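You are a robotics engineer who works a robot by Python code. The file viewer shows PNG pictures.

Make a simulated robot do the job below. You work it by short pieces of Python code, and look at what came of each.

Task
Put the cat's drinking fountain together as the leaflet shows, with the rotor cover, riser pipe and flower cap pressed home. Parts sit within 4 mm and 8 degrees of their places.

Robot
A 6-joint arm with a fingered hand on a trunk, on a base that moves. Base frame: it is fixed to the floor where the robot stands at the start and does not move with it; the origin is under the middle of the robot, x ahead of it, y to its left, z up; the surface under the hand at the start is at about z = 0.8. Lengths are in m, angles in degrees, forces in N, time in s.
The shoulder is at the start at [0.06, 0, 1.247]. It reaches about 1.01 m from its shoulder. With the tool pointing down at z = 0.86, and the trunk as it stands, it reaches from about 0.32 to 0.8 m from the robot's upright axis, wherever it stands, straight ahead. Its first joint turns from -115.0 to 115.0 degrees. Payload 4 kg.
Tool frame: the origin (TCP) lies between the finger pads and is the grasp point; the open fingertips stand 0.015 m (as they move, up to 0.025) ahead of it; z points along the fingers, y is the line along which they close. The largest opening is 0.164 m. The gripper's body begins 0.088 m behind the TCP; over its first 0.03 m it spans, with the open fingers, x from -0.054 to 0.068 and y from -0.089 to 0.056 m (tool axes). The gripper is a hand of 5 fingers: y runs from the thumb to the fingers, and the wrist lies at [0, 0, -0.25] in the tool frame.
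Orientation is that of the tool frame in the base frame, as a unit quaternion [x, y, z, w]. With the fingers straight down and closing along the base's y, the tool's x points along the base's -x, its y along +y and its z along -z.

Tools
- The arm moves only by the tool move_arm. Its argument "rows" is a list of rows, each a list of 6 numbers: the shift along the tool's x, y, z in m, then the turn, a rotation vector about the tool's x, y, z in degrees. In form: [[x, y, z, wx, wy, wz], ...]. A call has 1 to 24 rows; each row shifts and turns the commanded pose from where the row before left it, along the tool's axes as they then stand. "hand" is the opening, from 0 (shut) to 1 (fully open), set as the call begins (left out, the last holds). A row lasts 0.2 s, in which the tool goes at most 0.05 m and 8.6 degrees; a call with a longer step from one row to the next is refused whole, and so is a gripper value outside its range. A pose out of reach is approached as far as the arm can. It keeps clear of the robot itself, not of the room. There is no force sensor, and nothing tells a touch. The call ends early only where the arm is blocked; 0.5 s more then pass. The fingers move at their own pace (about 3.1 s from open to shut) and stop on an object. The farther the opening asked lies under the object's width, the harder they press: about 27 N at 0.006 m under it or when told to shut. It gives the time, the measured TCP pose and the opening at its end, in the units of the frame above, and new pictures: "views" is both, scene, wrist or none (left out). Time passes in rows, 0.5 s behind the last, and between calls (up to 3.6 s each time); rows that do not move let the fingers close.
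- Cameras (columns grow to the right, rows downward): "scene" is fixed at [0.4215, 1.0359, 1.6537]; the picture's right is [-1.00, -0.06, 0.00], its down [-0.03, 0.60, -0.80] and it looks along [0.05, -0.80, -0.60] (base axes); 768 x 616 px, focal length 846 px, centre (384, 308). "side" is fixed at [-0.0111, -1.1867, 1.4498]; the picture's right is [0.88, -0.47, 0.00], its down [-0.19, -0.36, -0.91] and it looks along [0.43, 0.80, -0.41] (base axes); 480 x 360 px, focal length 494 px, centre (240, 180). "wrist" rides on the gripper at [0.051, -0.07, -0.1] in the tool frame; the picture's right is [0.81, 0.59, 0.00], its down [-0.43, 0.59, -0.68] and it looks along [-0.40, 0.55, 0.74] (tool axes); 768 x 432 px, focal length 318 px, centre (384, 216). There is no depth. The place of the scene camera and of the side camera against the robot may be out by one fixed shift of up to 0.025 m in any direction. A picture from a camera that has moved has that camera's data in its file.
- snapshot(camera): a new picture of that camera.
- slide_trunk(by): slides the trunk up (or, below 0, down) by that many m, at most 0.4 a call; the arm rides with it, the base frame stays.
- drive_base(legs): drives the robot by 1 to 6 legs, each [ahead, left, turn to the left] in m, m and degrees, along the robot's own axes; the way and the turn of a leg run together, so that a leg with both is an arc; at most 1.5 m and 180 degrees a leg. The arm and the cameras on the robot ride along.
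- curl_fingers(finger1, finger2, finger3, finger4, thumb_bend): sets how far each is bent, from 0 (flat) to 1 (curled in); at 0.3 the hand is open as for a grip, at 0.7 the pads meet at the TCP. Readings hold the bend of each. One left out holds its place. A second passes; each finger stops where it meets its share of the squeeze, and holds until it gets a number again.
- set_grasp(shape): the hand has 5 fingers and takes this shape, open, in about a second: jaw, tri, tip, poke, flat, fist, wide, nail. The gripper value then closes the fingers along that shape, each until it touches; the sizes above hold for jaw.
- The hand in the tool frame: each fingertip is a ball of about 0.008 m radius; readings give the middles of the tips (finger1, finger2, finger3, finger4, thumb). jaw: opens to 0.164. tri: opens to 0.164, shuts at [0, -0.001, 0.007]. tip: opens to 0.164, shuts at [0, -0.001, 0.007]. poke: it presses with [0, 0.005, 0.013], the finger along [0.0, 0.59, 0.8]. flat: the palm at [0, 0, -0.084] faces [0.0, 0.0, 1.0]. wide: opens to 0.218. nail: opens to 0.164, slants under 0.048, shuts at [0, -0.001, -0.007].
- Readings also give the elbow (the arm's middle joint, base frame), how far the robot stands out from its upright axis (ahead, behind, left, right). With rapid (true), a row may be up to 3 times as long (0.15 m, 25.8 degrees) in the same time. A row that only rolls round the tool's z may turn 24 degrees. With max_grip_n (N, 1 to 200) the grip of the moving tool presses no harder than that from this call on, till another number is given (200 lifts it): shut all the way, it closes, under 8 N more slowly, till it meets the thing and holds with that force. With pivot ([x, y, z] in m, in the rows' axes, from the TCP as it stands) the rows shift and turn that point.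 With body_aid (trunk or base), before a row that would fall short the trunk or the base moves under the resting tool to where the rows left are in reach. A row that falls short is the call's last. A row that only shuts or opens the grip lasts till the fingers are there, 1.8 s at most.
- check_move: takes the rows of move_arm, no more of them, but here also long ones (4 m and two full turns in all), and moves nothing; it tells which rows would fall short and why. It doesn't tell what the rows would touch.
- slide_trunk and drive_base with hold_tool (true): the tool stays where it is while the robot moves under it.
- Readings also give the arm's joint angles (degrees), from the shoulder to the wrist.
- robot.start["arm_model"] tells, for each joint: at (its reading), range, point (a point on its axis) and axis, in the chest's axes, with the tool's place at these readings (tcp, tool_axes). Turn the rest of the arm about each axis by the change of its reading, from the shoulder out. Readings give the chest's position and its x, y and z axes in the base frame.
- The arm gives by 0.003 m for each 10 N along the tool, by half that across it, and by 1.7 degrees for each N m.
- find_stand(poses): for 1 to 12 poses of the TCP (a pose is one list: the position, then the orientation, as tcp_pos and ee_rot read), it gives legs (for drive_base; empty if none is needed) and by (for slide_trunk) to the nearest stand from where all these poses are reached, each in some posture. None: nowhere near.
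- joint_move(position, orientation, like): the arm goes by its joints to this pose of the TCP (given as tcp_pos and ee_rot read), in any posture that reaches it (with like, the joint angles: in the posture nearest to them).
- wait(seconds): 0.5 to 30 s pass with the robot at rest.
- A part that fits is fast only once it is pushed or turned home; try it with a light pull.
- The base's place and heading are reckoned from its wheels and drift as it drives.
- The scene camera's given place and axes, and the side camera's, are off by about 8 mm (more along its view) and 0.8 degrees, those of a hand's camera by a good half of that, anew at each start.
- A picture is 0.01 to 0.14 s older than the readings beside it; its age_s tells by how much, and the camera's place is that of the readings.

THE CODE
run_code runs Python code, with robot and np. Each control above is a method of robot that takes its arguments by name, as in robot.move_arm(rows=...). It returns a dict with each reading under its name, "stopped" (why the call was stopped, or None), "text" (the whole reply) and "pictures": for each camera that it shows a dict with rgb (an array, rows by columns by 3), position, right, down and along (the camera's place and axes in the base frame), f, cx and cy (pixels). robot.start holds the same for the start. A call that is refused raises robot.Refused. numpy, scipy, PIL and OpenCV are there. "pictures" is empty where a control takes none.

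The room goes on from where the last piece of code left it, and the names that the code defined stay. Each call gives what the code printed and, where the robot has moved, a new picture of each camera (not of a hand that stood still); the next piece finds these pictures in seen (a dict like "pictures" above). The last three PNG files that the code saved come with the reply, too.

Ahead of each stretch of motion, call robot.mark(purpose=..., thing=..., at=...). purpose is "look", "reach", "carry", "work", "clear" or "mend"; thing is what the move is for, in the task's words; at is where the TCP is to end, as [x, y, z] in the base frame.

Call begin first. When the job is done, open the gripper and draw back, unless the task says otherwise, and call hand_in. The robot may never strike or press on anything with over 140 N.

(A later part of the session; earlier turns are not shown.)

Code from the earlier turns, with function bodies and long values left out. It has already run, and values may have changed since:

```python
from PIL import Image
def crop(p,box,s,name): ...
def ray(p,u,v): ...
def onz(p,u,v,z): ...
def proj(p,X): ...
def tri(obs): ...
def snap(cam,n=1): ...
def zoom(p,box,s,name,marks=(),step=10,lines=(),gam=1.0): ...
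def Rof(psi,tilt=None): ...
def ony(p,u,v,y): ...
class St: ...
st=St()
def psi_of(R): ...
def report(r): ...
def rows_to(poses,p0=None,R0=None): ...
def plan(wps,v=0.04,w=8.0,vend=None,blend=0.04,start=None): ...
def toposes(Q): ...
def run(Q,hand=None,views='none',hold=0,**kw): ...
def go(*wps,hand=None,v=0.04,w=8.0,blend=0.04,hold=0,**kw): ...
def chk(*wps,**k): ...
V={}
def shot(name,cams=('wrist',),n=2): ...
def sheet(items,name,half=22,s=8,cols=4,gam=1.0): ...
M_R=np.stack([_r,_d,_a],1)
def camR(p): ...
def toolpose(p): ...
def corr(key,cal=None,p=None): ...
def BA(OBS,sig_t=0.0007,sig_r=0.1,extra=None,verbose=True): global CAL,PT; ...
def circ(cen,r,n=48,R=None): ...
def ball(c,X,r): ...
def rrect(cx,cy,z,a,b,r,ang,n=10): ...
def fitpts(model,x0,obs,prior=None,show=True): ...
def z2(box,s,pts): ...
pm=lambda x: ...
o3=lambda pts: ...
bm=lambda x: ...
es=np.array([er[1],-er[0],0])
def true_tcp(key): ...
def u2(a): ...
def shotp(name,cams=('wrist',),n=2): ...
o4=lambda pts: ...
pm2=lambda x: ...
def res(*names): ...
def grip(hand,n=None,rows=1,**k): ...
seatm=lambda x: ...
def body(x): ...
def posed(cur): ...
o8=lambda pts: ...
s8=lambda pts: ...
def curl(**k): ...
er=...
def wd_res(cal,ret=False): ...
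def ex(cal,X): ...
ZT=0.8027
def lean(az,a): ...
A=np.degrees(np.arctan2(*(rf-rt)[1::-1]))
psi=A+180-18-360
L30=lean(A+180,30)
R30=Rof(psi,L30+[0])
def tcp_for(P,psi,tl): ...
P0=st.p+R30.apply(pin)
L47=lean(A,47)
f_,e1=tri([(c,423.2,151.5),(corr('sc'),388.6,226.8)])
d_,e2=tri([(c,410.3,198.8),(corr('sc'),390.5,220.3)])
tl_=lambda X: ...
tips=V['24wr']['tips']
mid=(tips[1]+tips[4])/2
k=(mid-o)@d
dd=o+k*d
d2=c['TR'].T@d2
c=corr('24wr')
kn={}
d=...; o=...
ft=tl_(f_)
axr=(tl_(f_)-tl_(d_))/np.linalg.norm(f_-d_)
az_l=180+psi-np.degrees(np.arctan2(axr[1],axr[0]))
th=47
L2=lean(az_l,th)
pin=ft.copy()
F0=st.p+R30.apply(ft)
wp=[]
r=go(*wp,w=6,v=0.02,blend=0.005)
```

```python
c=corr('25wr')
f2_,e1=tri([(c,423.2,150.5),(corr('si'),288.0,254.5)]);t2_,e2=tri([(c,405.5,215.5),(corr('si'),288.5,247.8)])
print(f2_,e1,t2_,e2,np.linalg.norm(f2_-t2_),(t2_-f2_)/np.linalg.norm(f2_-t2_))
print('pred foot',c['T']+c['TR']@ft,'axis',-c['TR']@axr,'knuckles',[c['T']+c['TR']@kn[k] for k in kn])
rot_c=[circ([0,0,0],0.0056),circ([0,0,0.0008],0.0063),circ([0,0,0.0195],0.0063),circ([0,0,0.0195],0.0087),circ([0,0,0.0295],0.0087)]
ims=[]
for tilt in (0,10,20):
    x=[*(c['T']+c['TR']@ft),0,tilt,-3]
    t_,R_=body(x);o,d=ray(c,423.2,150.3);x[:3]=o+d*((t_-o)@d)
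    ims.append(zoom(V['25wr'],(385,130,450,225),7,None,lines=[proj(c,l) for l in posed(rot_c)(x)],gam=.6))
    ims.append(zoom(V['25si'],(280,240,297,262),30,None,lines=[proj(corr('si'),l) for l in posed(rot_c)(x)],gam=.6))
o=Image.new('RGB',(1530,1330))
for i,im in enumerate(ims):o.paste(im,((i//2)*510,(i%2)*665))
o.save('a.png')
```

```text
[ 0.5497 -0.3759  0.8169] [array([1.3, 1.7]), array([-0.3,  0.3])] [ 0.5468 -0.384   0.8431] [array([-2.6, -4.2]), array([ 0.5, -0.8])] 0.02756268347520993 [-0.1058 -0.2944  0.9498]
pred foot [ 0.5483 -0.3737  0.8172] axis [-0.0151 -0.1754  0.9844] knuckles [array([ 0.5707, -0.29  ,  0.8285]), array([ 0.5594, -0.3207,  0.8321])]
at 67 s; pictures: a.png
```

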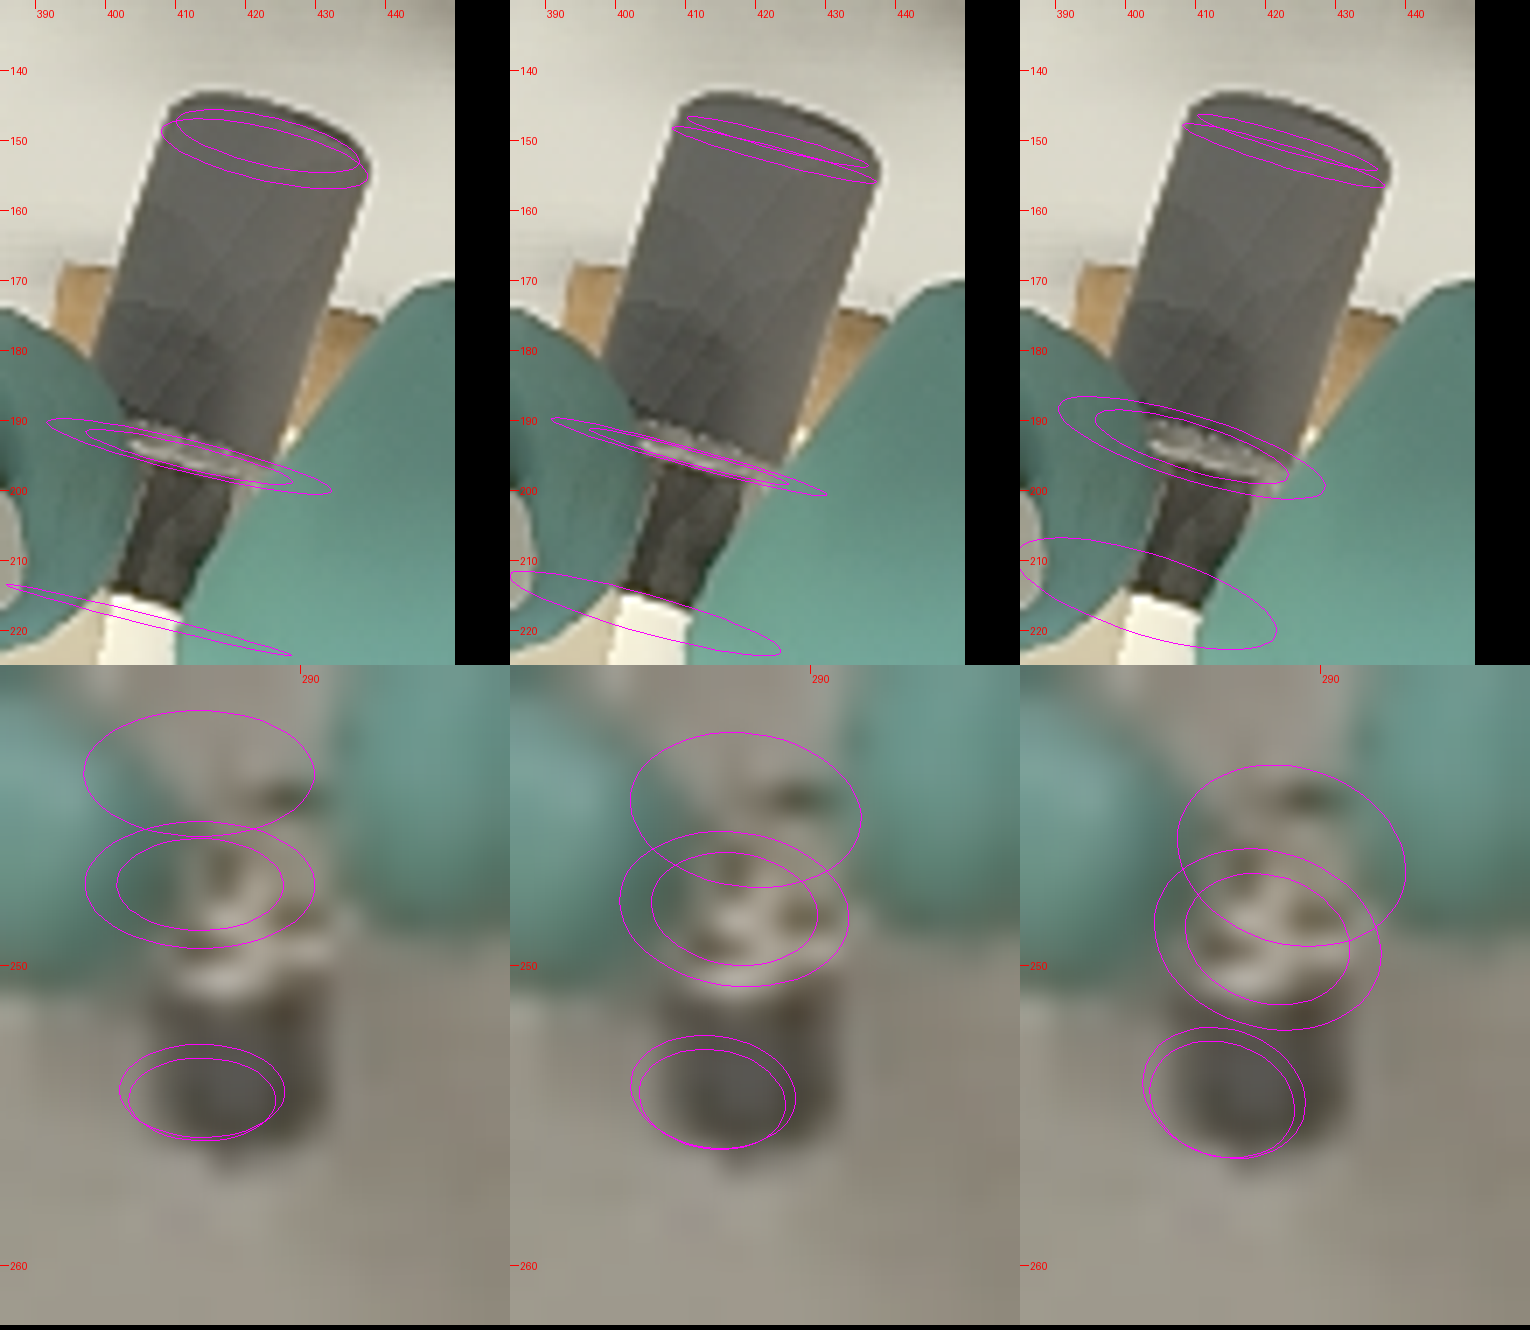

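```python
er=np.array([np.cos(np.radians(-18)),np.sin(np.radians(-18)),0])
r=go((st.p[0],st.p[1],st.p[2]-0.0135,psi,*L2),v=0.004)
shotp('26')
r=curl(finger2=0.6,thumb_bend=0.62)
shotp('27',('wrist','side'))
o=Image.new('RGB',(1500,800))
o.paste(zoom(V['26wr'],(340,110,480,260),5,None,step=10,gam=.7),(0,0));o.paste(zoom(V['27wr'],(340,110,480,260),5,None,step=10,gam=.7),(720,0));o.save('a.png')
zoom(V['27si'],(260,220,320,280),14,'c.png',step=10)
```

```text
t 68.0 tcp [0.5389, -0.3728, 0.833] err mm [-1.4 -0.8  0.6] rot err [-0.04 -0.05  0.17] w 0.0301 stop None
26 true [ 0.5386 -0.3719  0.8333] off mm [-1.7  0.1  0.9] rot [-0.09 -0.01  0.18] tips [[26.6, -7.2, -31.7], [9.9, 18.1, 11.6], [-15.5, 21.9, -31.0], [-25.6, -7.6, -31.9], [0.2, -2.8, 5.0]]
t 69.2 tcp [0.5394, -0.3724, 0.8327] err mm [-0.9 -0.4  0.3] rot err [-0.04 -0.05  0.17] w 0.0341 stop None
tips [[26.6, -7.2, -31.7], [12.6, 21.7, 9.8], [-15.5, 21.9, -31.0], [-25.6, -7.6, -31.9], [0.7, -18.2, 8.8]] [0.75, 0.6, 0.75, 0.75, 0.7]
27 true [ 0.5391 -0.3715  0.8331] off mm [-1.2  0.6  0.7] rot [-0.06  0.01  0.19] tips [[26.6, -7.2, -31.7], [12.6, 21.7, 9.8], [-15.5, 21.9, -31.0], [-25.6, -7.6, -31.9], [0.7, -18.2, 8.8]]
at 69 s; pictures: scene, wrist, side, a.png, c.png
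```

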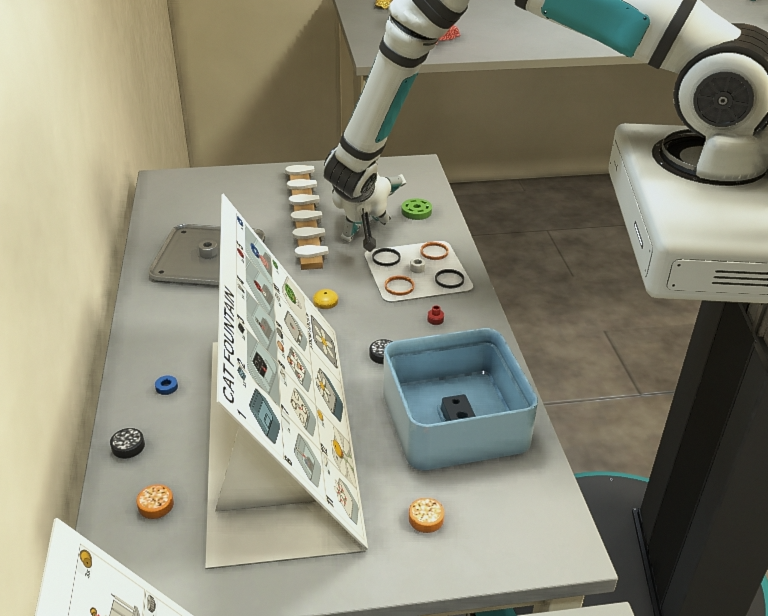

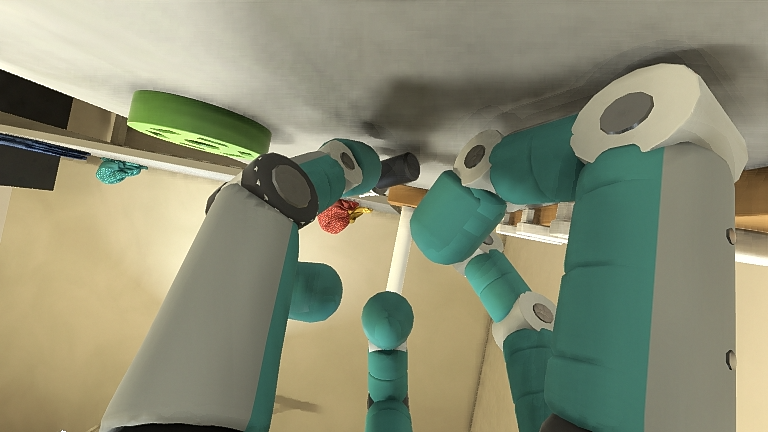

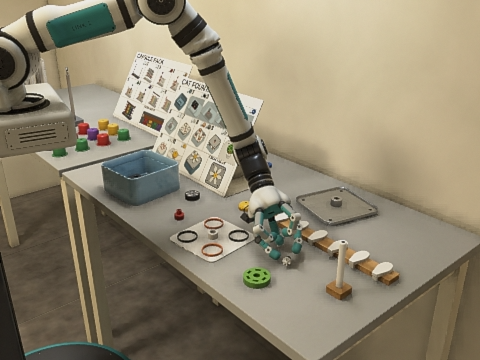

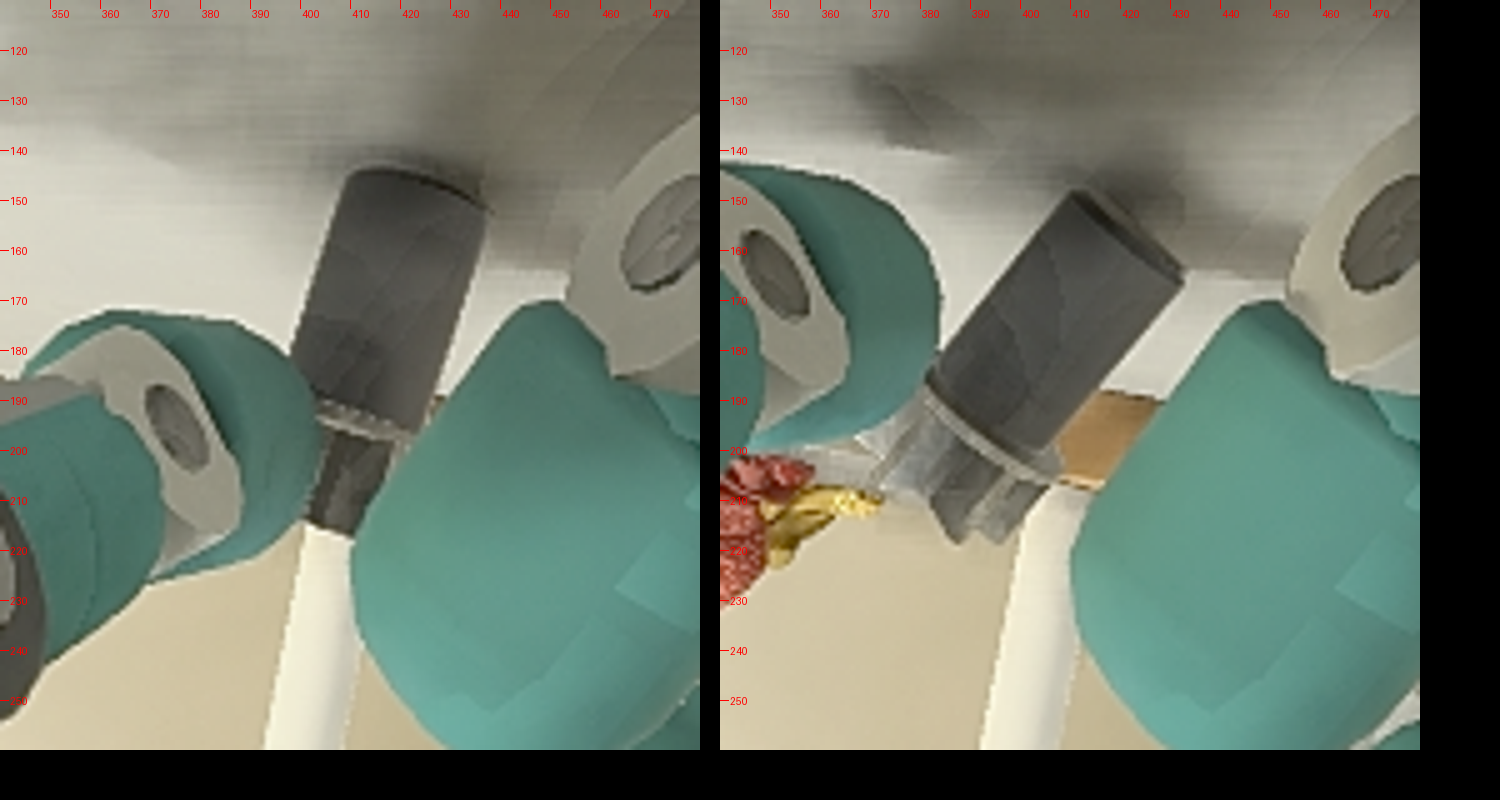

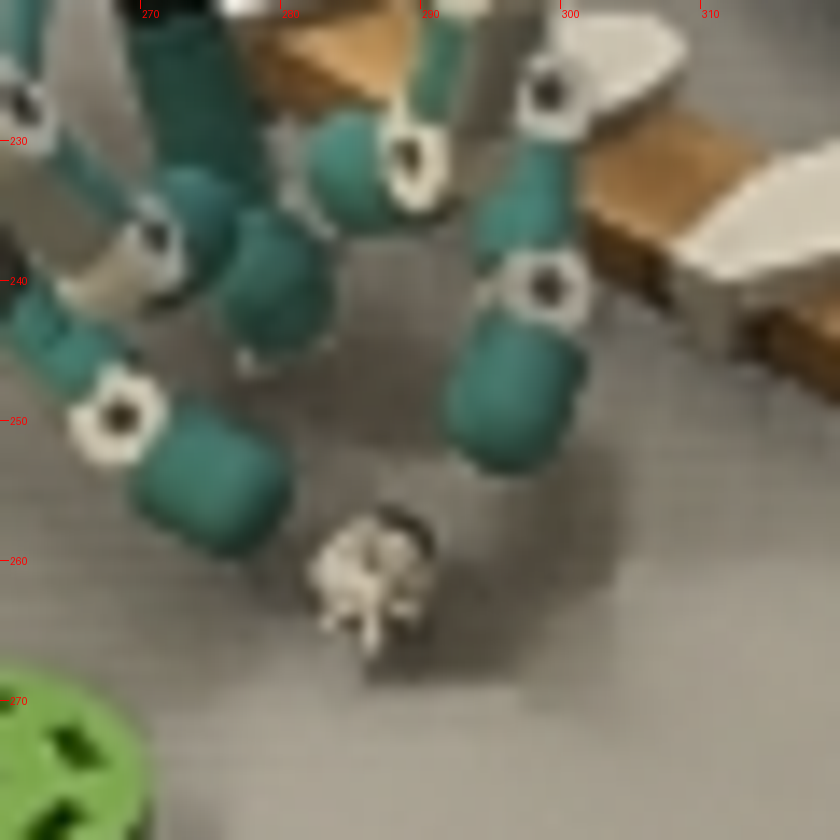

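```python
shotp('28',('wrist','scene','side'))
o=Image.new('RGB',(1500,760))
o.paste(zoom(V['21wr'],(250,300,370,400),6,None,step=10,gam=.6),(0,0));o.paste(zoom(V['19wr'],(320,0,450,75),6,None,step=10,gam=.7),(720,0));o.save('a.png')
zoom(V['28wr'],(320,120,480,240),8,'b.png',step=10,gam=.7)
zoom(V['28si'],(260,230,320,280),14,'c.png',step=10)
```

```text
28 true [ 0.539  -0.3715  0.8333] off mm [-1.3  0.6  0.9] rot [-0.06 -0.01  0.2 ] tips [[26.6, -7.2, -31.7], [12.6, 21.7, 9.8], [-15.5, 21.9, -31.0], [-25.6, -7.6, -31.9], [0.7, -18.2, 8.8]]
at 69 s; pictures: a.png, b.png, c.png
```

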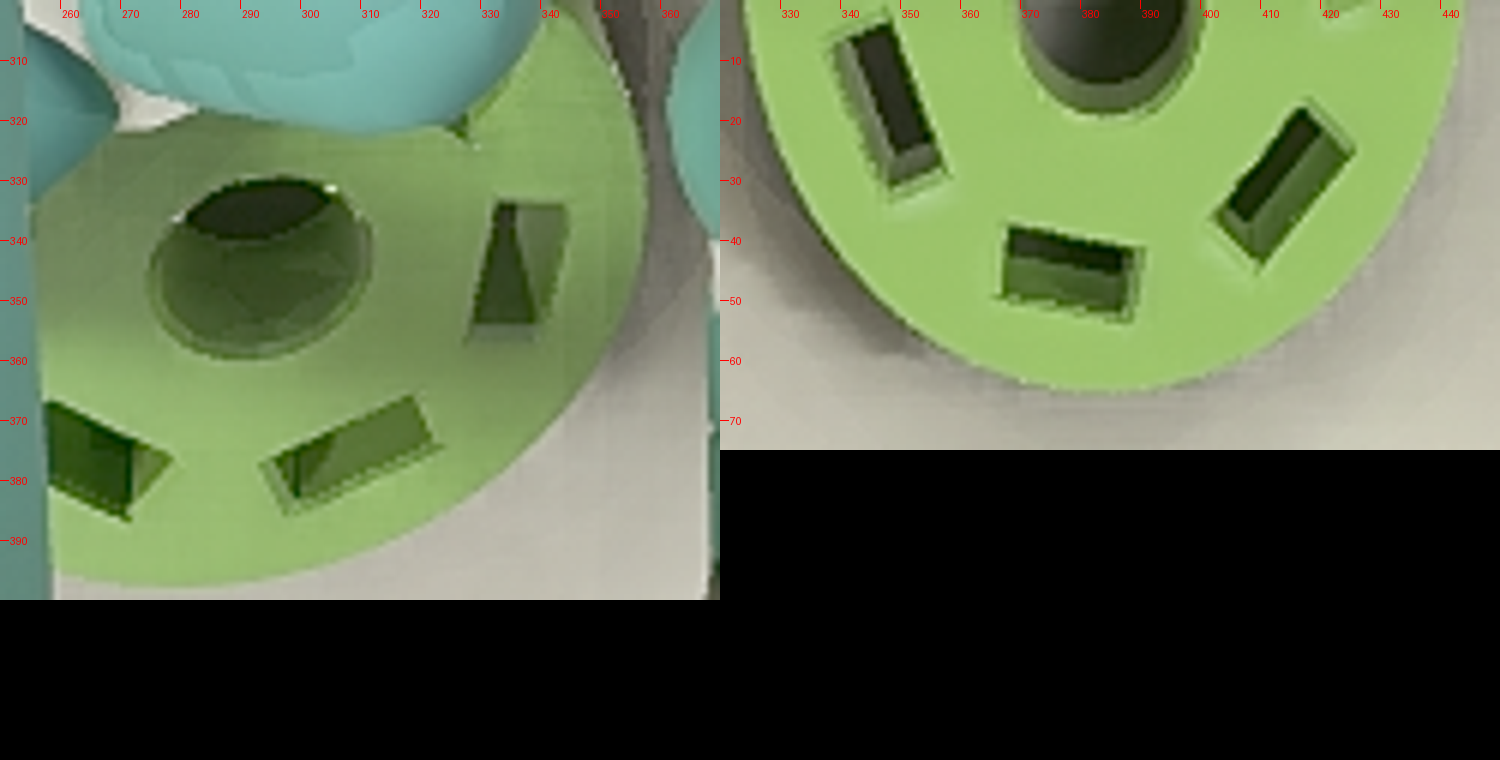

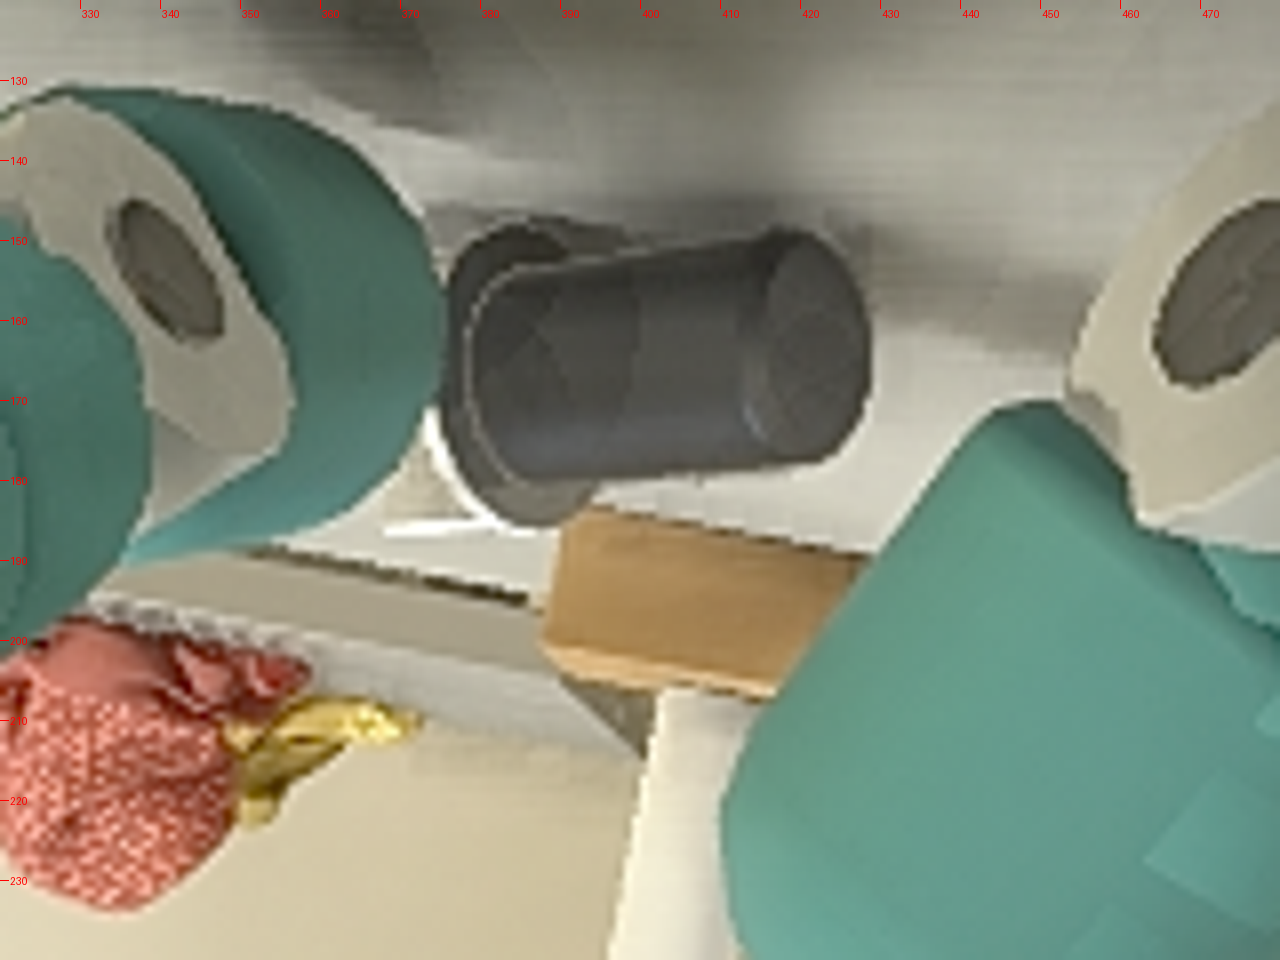

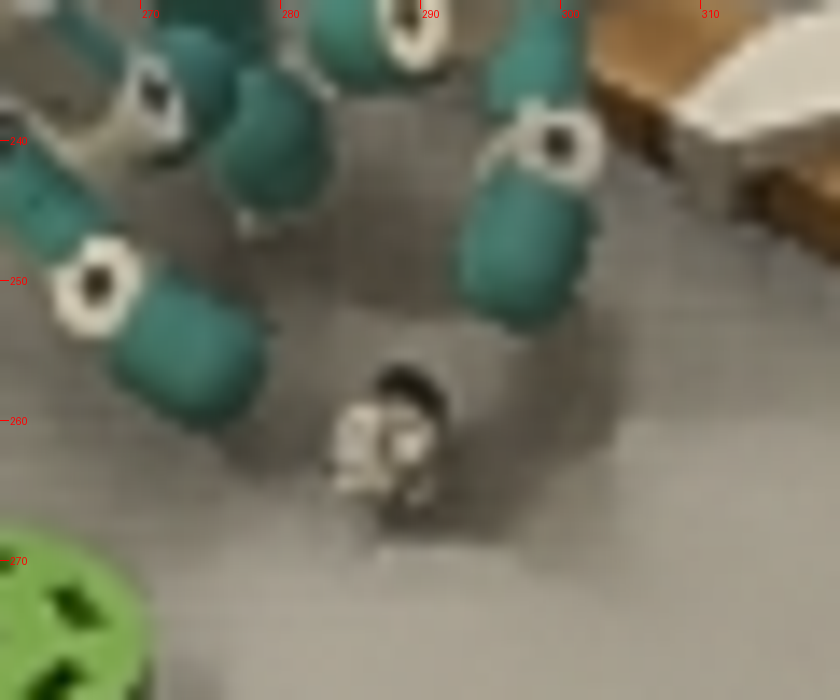

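```python
a21=lambda pts:z2((250,300),6,pts);a19=lambda pts:z2((320,0),6,[(x-720,y) for x,y in pts])
hm=lambda x:[circ([x[0],x[1],x[2]],x[3]),circ([x[0],x[1],x[2]],x[4]),circ([x[0],x[1],x[2]-0.0005],x[5])]
xh=fitpts(hm,[0.448,-0.41,0.8154,0.007,0.0275,0.0065],[('21wr',0,a21([(147,285),(375,245),(245,360),(280,176),(175,220),(340,315)])),('21wr',1,a21([(648,200),(610,350),(480,495),(300,575),(150,585),(620,60)])),('21wr',2,a21([(158,290),(365,250),(245,346)])),
  ('19wr',0,a19([(1020,20),(1110,116),(1200,30),(1050,90),(1170,90)])),('19wr',1,a19([(745,10),(790,170),(900,315),(1100,392),(1300,325),(1420,180),(1462,20)]))])
c=corr('21wr')
for s_ in ([(492,202),(570,204),(552,340),(468,343)],[(258,460),(412,394),(442,445),(290,517)]):
    X=np.array([onz(c,*uv,xh[2]) for uv in a21(s_)]);print(X.mean(0)-xh[:3],np.linalg.norm(X.mean(0)-xh[:3]),np.degrees(np.arctan2(*(X.mean(0)-xh[:3])[1::-1])),np.linalg.norm(X-np.roll(X,1,0),axis=1))
c=corr('28wr')
rf,e=tri([(c,421.8,163.2),(corr('si'),289.3,259.0)]);print(rf,e)
rd,e=tri([(c,386.0,167.0),(corr('si'),287.6,261.8)]);print(rd,e,np.linalg.norm(rf-rd),np.degrees(np.arctan2(*(rf-rd)[1::-1])))
```

```text
fit [ 0.4474 -0.4111  0.8141  0.0081  0.0306  0.0078] rms 0.59 n 27
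[ 0.0203 -0.0029  0.    ] 0.020472035542952762 -8.099182777479566 [0.0133 0.0064 0.013  0.007 ]
[ 0.0077 -0.0188  0.    ] 0.02032412449830106 -67.59883236079844 [0.0067 0.0127 0.0061 0.013 ]
[ 0.5508 -0.381   0.8079] [array([0.4, 0.5]), array([-0.1,  0.1])]
[ 0.5373 -0.3935  0.8112] [array([1.4, 1.7]), array([-0.3,  0.3])] 0.018738404037200312 42.75458696255347
at 69 s; pictures: none, as the robot has not moved
```

```python
A=42.8;psi=A-162
ax=(rf-rd)/np.linalg.norm(rf-rd);PP=rd-0.0045*ax;PP[2]=ZT+0.0092
pin=np.array([-0.0047,0.0,0.0065])
L30=lean(A+180,30);R30=Rof(psi,L30+[0])
tg=PP-R30.apply(pin);pre=tg-R30.apply([0,0,0.03])
Lp=lean(A,53);print(tg)
chk((st.p[0],st.p[1],0.87,st.psi,*st.tilt),(*pre,psi,*L30),(*tg,psi,*L30),(0.447,-0.411,0.86,psi,0,0),(0.447,-0.411,0.835,psi,*Lp))
r=go((st.p[0],st.p[1],0.865,st.psi,*st.tilt),(0.53,-0.385,0.875,-127,*(np.array(L2)*0.5)),v=0.02,blend=0.01)
r=robot.set_grasp(shape='poke');report(r)
r=curl(finger3=0.57,thumb_bend=0.57)
r=go((pre[0]+0.005,pre[1]+0.005,0.868,psi,*(np.array(L30)*0.7)),(*pre,psi,*L30),v=0.008,w=4,blend=0.008,max_grip_n=8)
shotp('29',('wrist','scene','side'));print(r['bend'],r['joint angles'])
c=corr('29wr');T=c['T']+V['29wr']['tips']@c['TR'].T
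zoom(V['29wr'],(280,80,500,290),5,'a.png',lines=[ball(c,t,0.008) for t in T[[2,4]]],step=20,marks=[proj(c,x) for x in (rd,rf,PP)])
zoom(V['29sc'],(320,140,440,240),9,'b.png',step=10)
```

```text
[ 0.5335 -0.3951  0.8198]
22 every row is in reach
fingertips at the last pose, as now bent (base frame): [[0.464, -0.372, 0.837], [0.461, -0.418, 0.811], [0.478, -0.415, 0.86], [0.453, -0.404, 0.876], [0.421, -0.401, 0.835]]
t 71.3 tcp [0.5291, -0.3847, 0.8748] err mm [-0.9  0.3 -0.2] rot err [-0.21 -0.02  0.03] w 0.0303 stop None
t 72.2 tcp [0.529, -0.3846, 0.8748] err mm [-1.   0.4 -0.2] rot err [-0.21 -0.02  0.03] w 0.0001 stop None
t 73.5 tcp [0.529, -0.3846, 0.8748] err mm [-1.   0.4 -0.2] rot err [-0.21 -0.02  0.03] w 0.0375 stop None
tips [[26.6, -7.2, -31.7], [15.0, 21.8, -32.1], [-10.8, 14.9, -28.4], [-25.6, -7.6, -31.9], [-0.3, -19.6, 12.5]] [0.75, 0.76, 0.79, 0.75, 0.7]
t 77.7 tcp [0.5213, -0.4046, 0.8466] err mm [-1.2  0.6  0.9] rot err [ 0.05 -0.    0.04] w 0.0401 stop None
29 true [ 0.5215 -0.403   0.8483] off mm [-1.   2.2  2.6] rot [0.02 0.04 0.04] tips [[26.6, -7.2, -31.7], [15.0, 21.8, -32.1], [-13.4, 18.5, -8.0], [-25.6, -7.6, -31.9], [-0.8, -37.5, 6.8]]
[0.75, 0.76, 0.69, 0.75, 0.56] [52.9, 64.8, 0.0, 77.9, 41.3, 48.9, -54.7]
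at 78 s; pictures: scene, wrist, side, a.png, b.png
```

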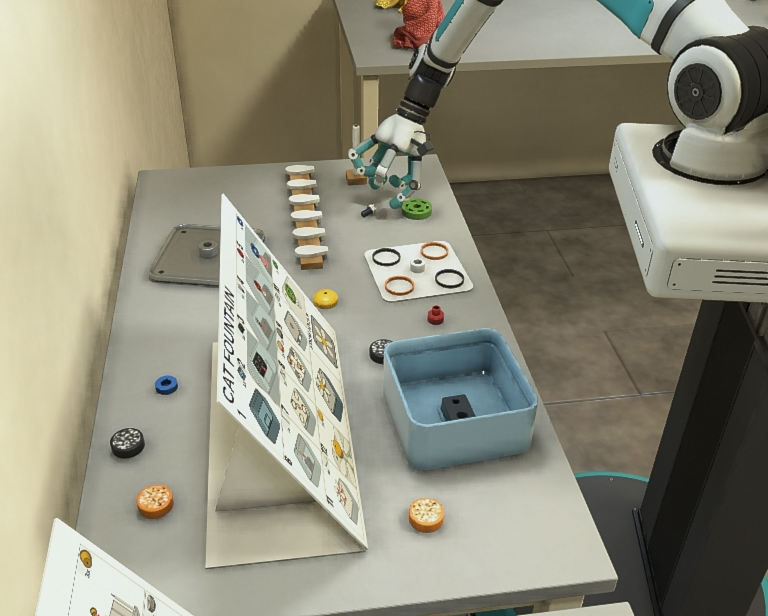

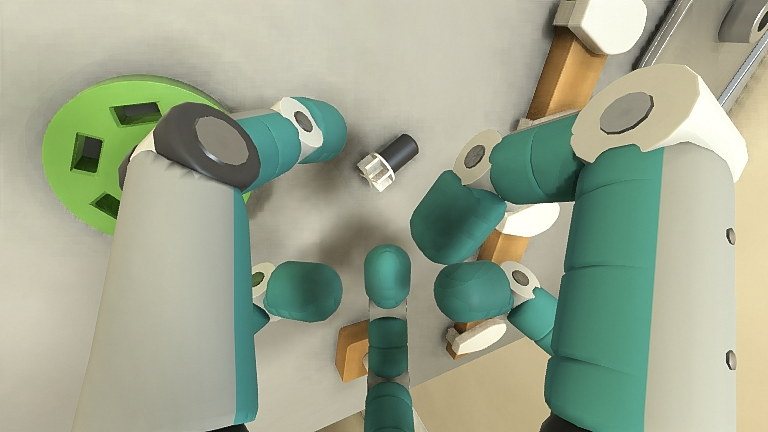

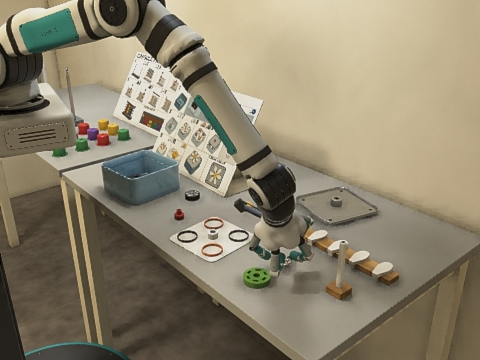

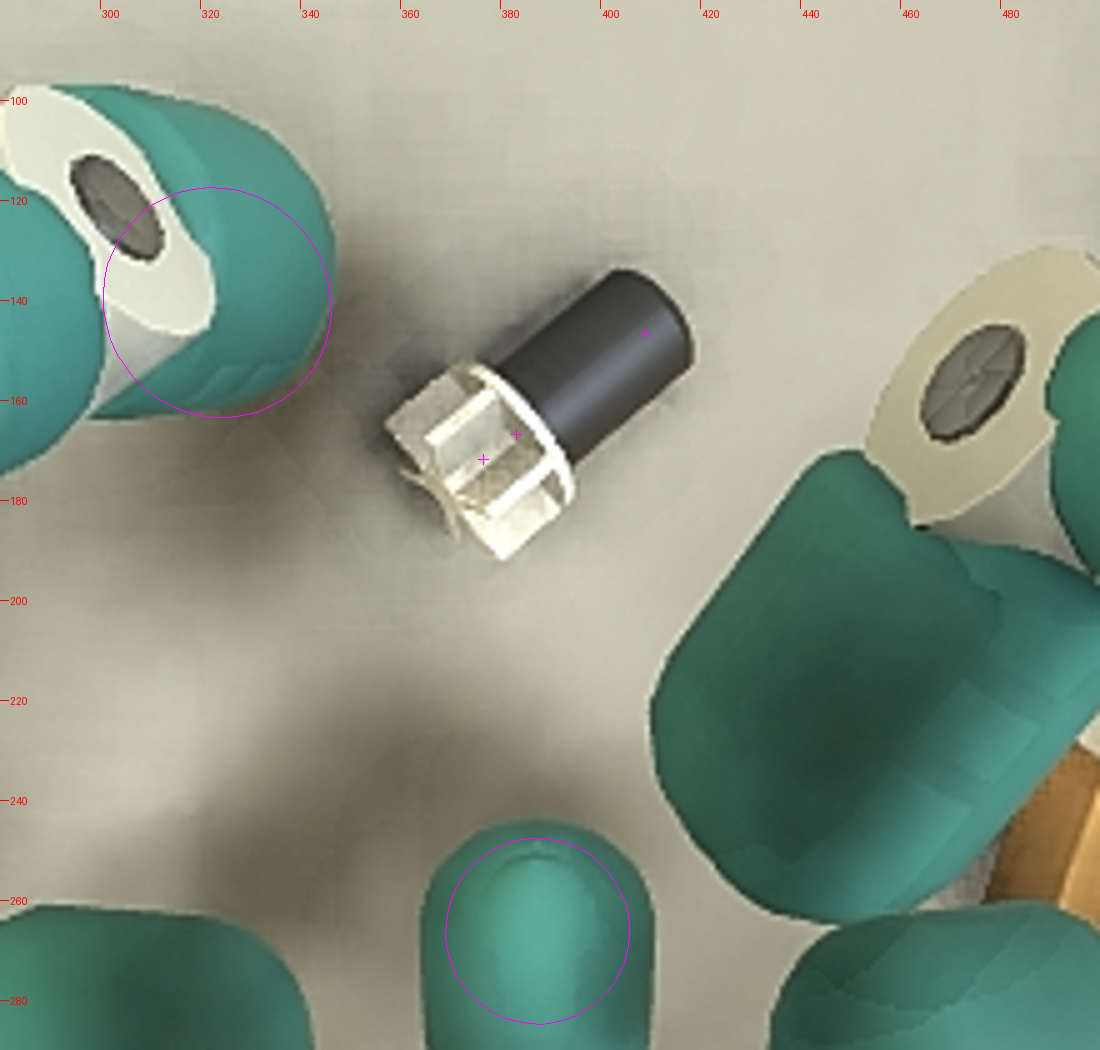

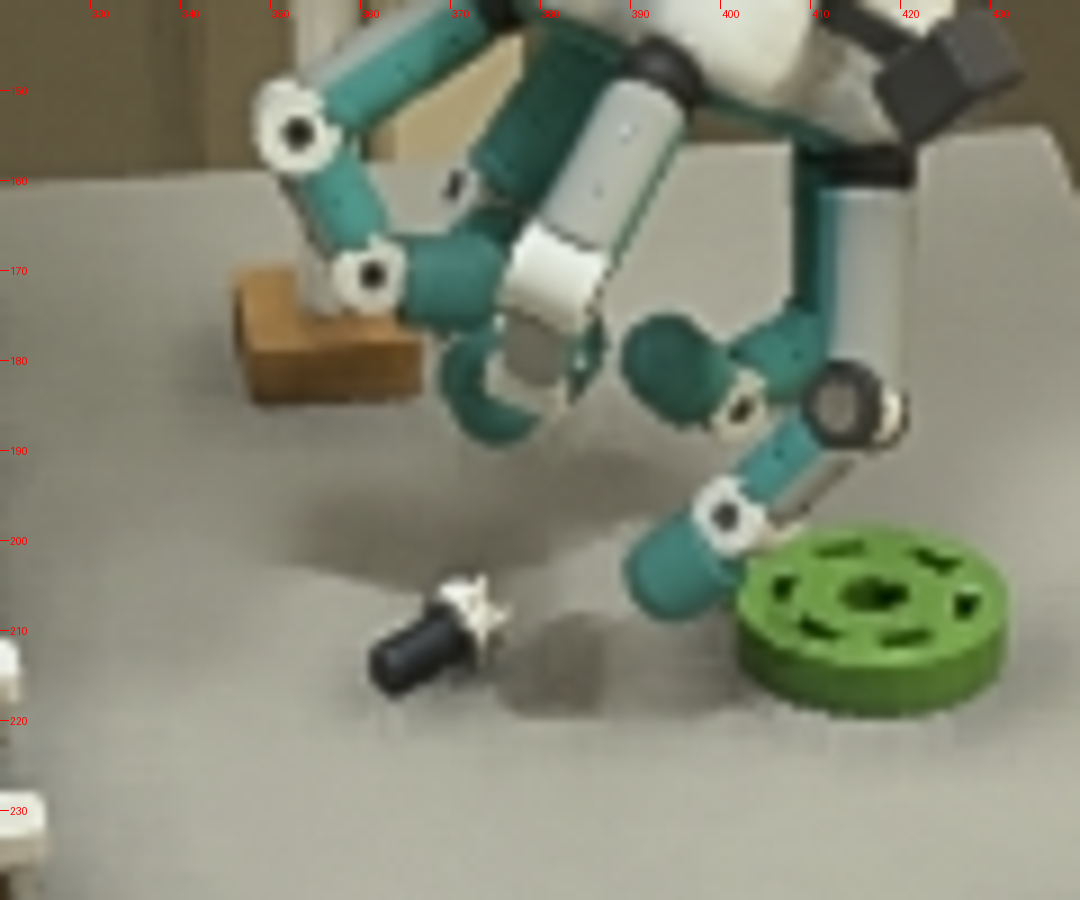

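```python
c=corr('29wr')
rt=onz(c,368.8,178.6,ZT+0.0097);rd=onz(c,383.5,167.3,ZT+0.0086);rf=onz(c,409,144,ZT+0.0063)
A2=np.degrees(np.arctan2(*(rf-rt)[1::-1]));print(rt,rd,rf,A2,np.linalg.norm(rt-rd),np.linalg.norm(rf-rd))
r=curl(finger3=0.605,thumb_bend=0.6)
A=A2;psi=A-162;L30=lean(A+180,30);R30=Rof(psi,L30+[0])
PP=rt+0.55*(rd-rt);tg=PP-R30.apply(pin)-(c['T']-st.p)
p1=tg-R30.apply([0,0,0.008])
r=go((*p1,psi,*L30),v=0.004,max_grip_n=10)
shotp('30',('wrist','scene'));print(r['bend'])
c=corr('30wr');T=c['T']+V['30wr']['tips']@c['TR'].T
zoom(V['30wr'],(300,110,480,270),6,'a.png',lines=[ball(c,t,0.008) for t in T[[2,4]]],step=10,marks=[proj(c,x) for x in (rd,rf,PP)])
zoom(V['30sc'],(330,160,430,240),10,'b.png',step=10);print(T)
```

```text
[ 0.5305 -0.4006  0.8124] [ 0.5374 -0.3937  0.8113] [ 0.5493 -0.3795  0.809 ] 48.346732775335965 0.009822551688589429 0.01868964769778913
t 78.7 tcp [0.5214, -0.4046, 0.8466] err mm [-1.1  0.6  0.9] rot err [ 0.05 -0.    0.04] w 0.0315 stop None
tips [[26.6, -7.2, -31.7], [15.0, 21.8, -32.1], [-10.4, 13.8, -5.9], [-25.6, -7.6, -31.9], [0.4, -24.0, 2.7]] [0.75, 0.76, 0.71, 0.75, 0.6]
t 80.7 tcp [0.5308, -0.3988, 0.8255] err mm [-1.1  1.8  1.5] rot err [ 0.03 -0.02  0.08] w 0.0315 stop None
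30 true [ 0.5305 -0.3982  0.8254] off mm [-1.5  2.4  1.4] rot [0.13 0.04 0.01] tips [[26.6, -7.2, -31.7], [15.0, 21.8, -32.1], [-16.6, 22.0, 6.4], [-25.6, -7.6, -31.9], [0.4, -24.0, 2.7]]
[0.75, 0.76, 0.61, 0.75, 0.6]
[[ 0.522  -0.3852  0.8645]
 [ 0.5439 -0.4074  0.8637]
 [ 0.5469 -0.4189  0.8154]
 [ 0.505  -0.4279  0.8397]
 [ 0.5102 -0.3865  0.8196]]
at 81 s; pictures: scene, wrist, side, a.png, b.png
```

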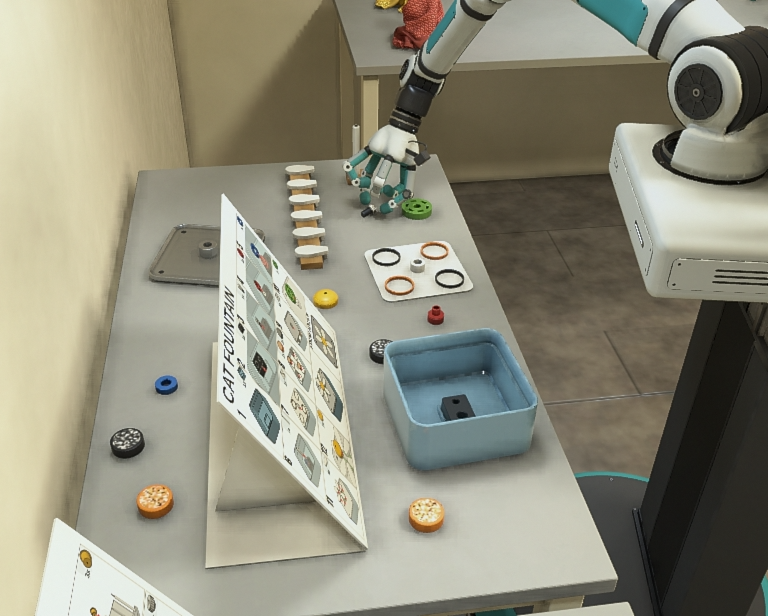

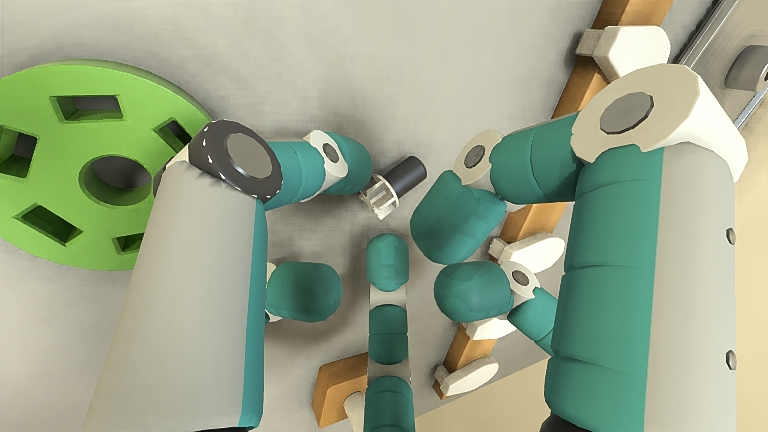

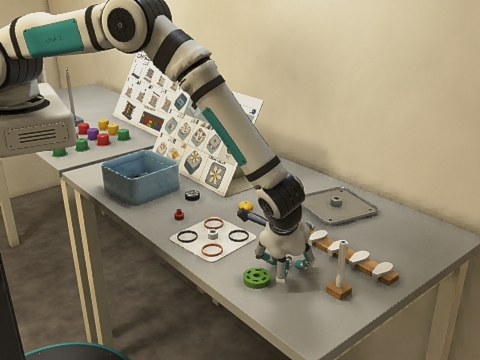

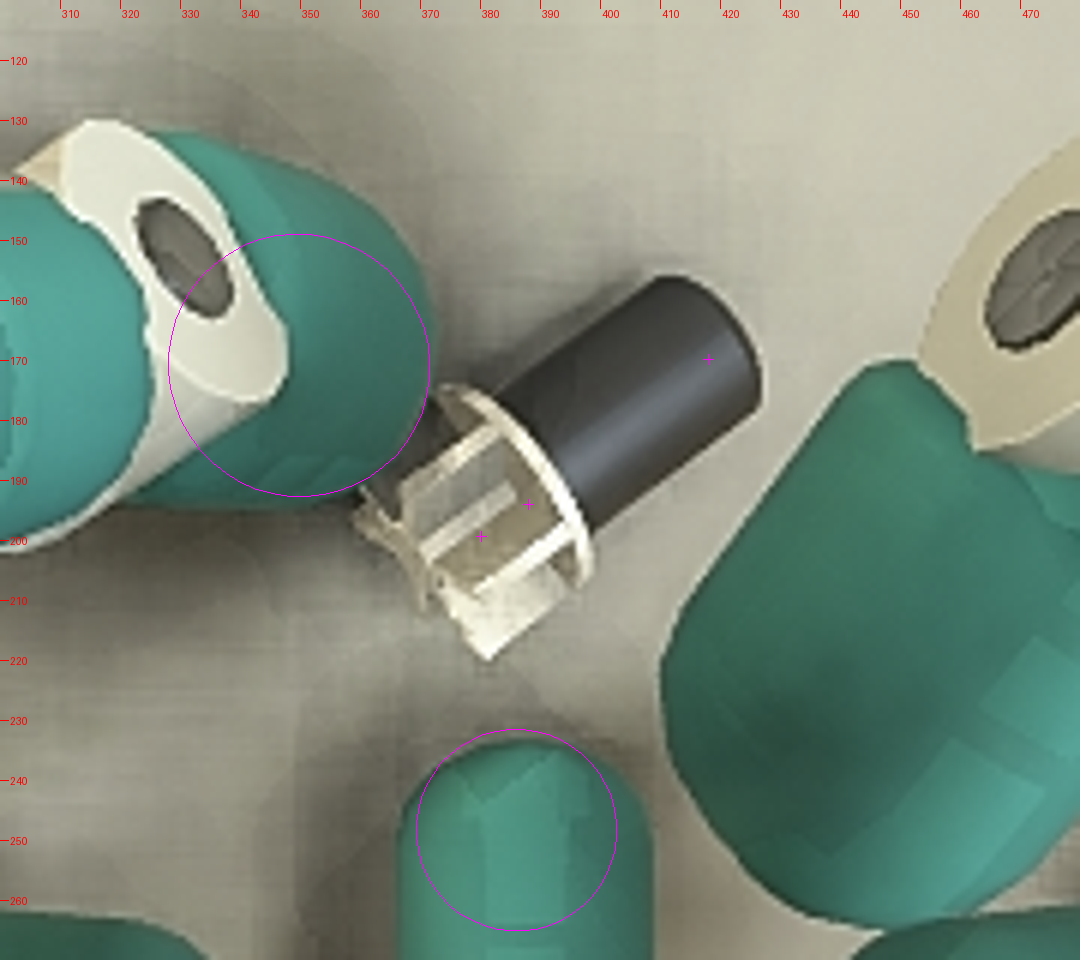

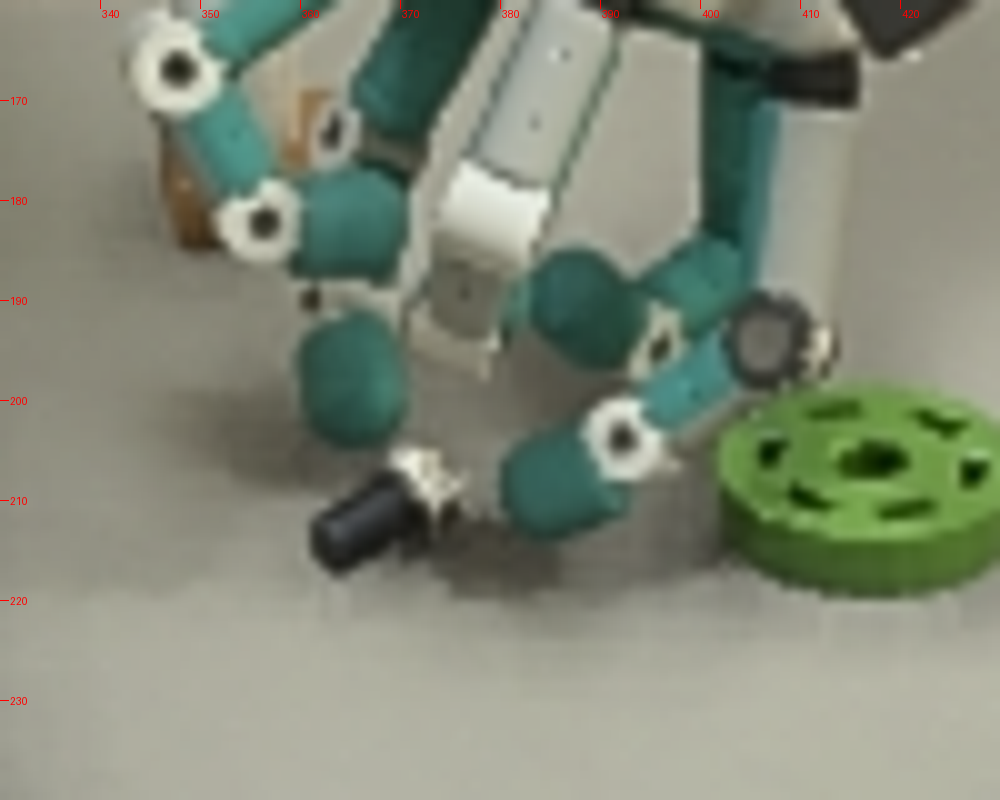

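```python
c=corr('30wr')
rt=onz(c,369.5,203.5,ZT+0.0097);rd=onz(c,385.8,191.5,ZT+0.0086);PP=rt+0.55*(rd-rt)
pin=np.array([-0.0047,-0.0015,0.0055]);d=PP-(c['T']+c['TR']@pin);d[2]+=0.0008;print(PP,d)
r=go((*(st.p+d),psi,*L30),v=0.005)
r=curl(finger3=0.655,thumb_bend=0.63)
r=curl(finger3=0.74,thumb_bend=0.68)
shotp('31',('wrist','scene'));print(r['bend'])
c=corr('31wr');T=c['T']+V['31wr']['tips']@c['TR'].T
zoom(V['31wr'],(300,110,480,270),6,'a.png',lines=[ball(c,t,0.008) for t in T[[2,4]]],step=10)
zoom(V['31sc'],(330,160,430,240),10,'b.png',step=10);print(T)
```

```text
[ 0.5328 -0.3959  0.8118] [ 0.0034  0.0034 -0.0056]
t 81.8 tcp [0.534, -0.3976, 0.8191] err mm [-1.3 -0.4  0.7] rot err [-0.05 -0.05 -0.1 ] w 0.0315 stop None
t 83.1 tcp [0.5345, -0.3967, 0.8177] err mm [-0.8  0.5 -0.7] rot err [ 0.12 -0.11 -0.02] w 0.0299 stop None
tips [[26.6, -7.2, -31.7], [15.0, 21.8, -32.1], [-12.0, 16.8, 5.1], [-25.6, -7.6, -31.9], [-0.4, -19.4, 3.7]] [0.75, 0.76, 0.64, 0.75, 0.63]
t 84.4 tcp [0.5343, -0.3967, 0.818] err mm [-1.   0.5 -0.4] rot err [ 0.12 -0.11 -0.02] w 0.0284 stop None
tips [[26.6, -7.2, -31.7], [15.0, 21.8, -32.1], [-9.8, 17.3, 6.3], [-25.6, -7.6, -31.9], [-0.3, -7.1, 3.1]] [0.75, 0.76, 0.64, 0.75, 0.69]
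31 true [ 0.5359 -0.396   0.8188] off mm [0.6 1.2 0.4] rot [ 0.08 -0.06 -0.05] tips [[26.6, -7.2, -31.7], [15.0, 21.8, -32.1], [-9.8, 17.3, 6.3], [-25.6, -7.6, -31.9], [-0.3, -7.1, 3.1]]
[0.75, 0.76, 0.64, 0.75, 0.69]
[[ 0.5274 -0.383   0.8578]
 [ 0.5493 -0.4052  0.8571]
 [ 0.5503 -0.4092  0.8114]
 [ 0.5104 -0.4257  0.833 ]
 [ 0.5305 -0.392   0.8149]]
at 84 s; pictures: scene, wrist, side, a.png, b.png
```

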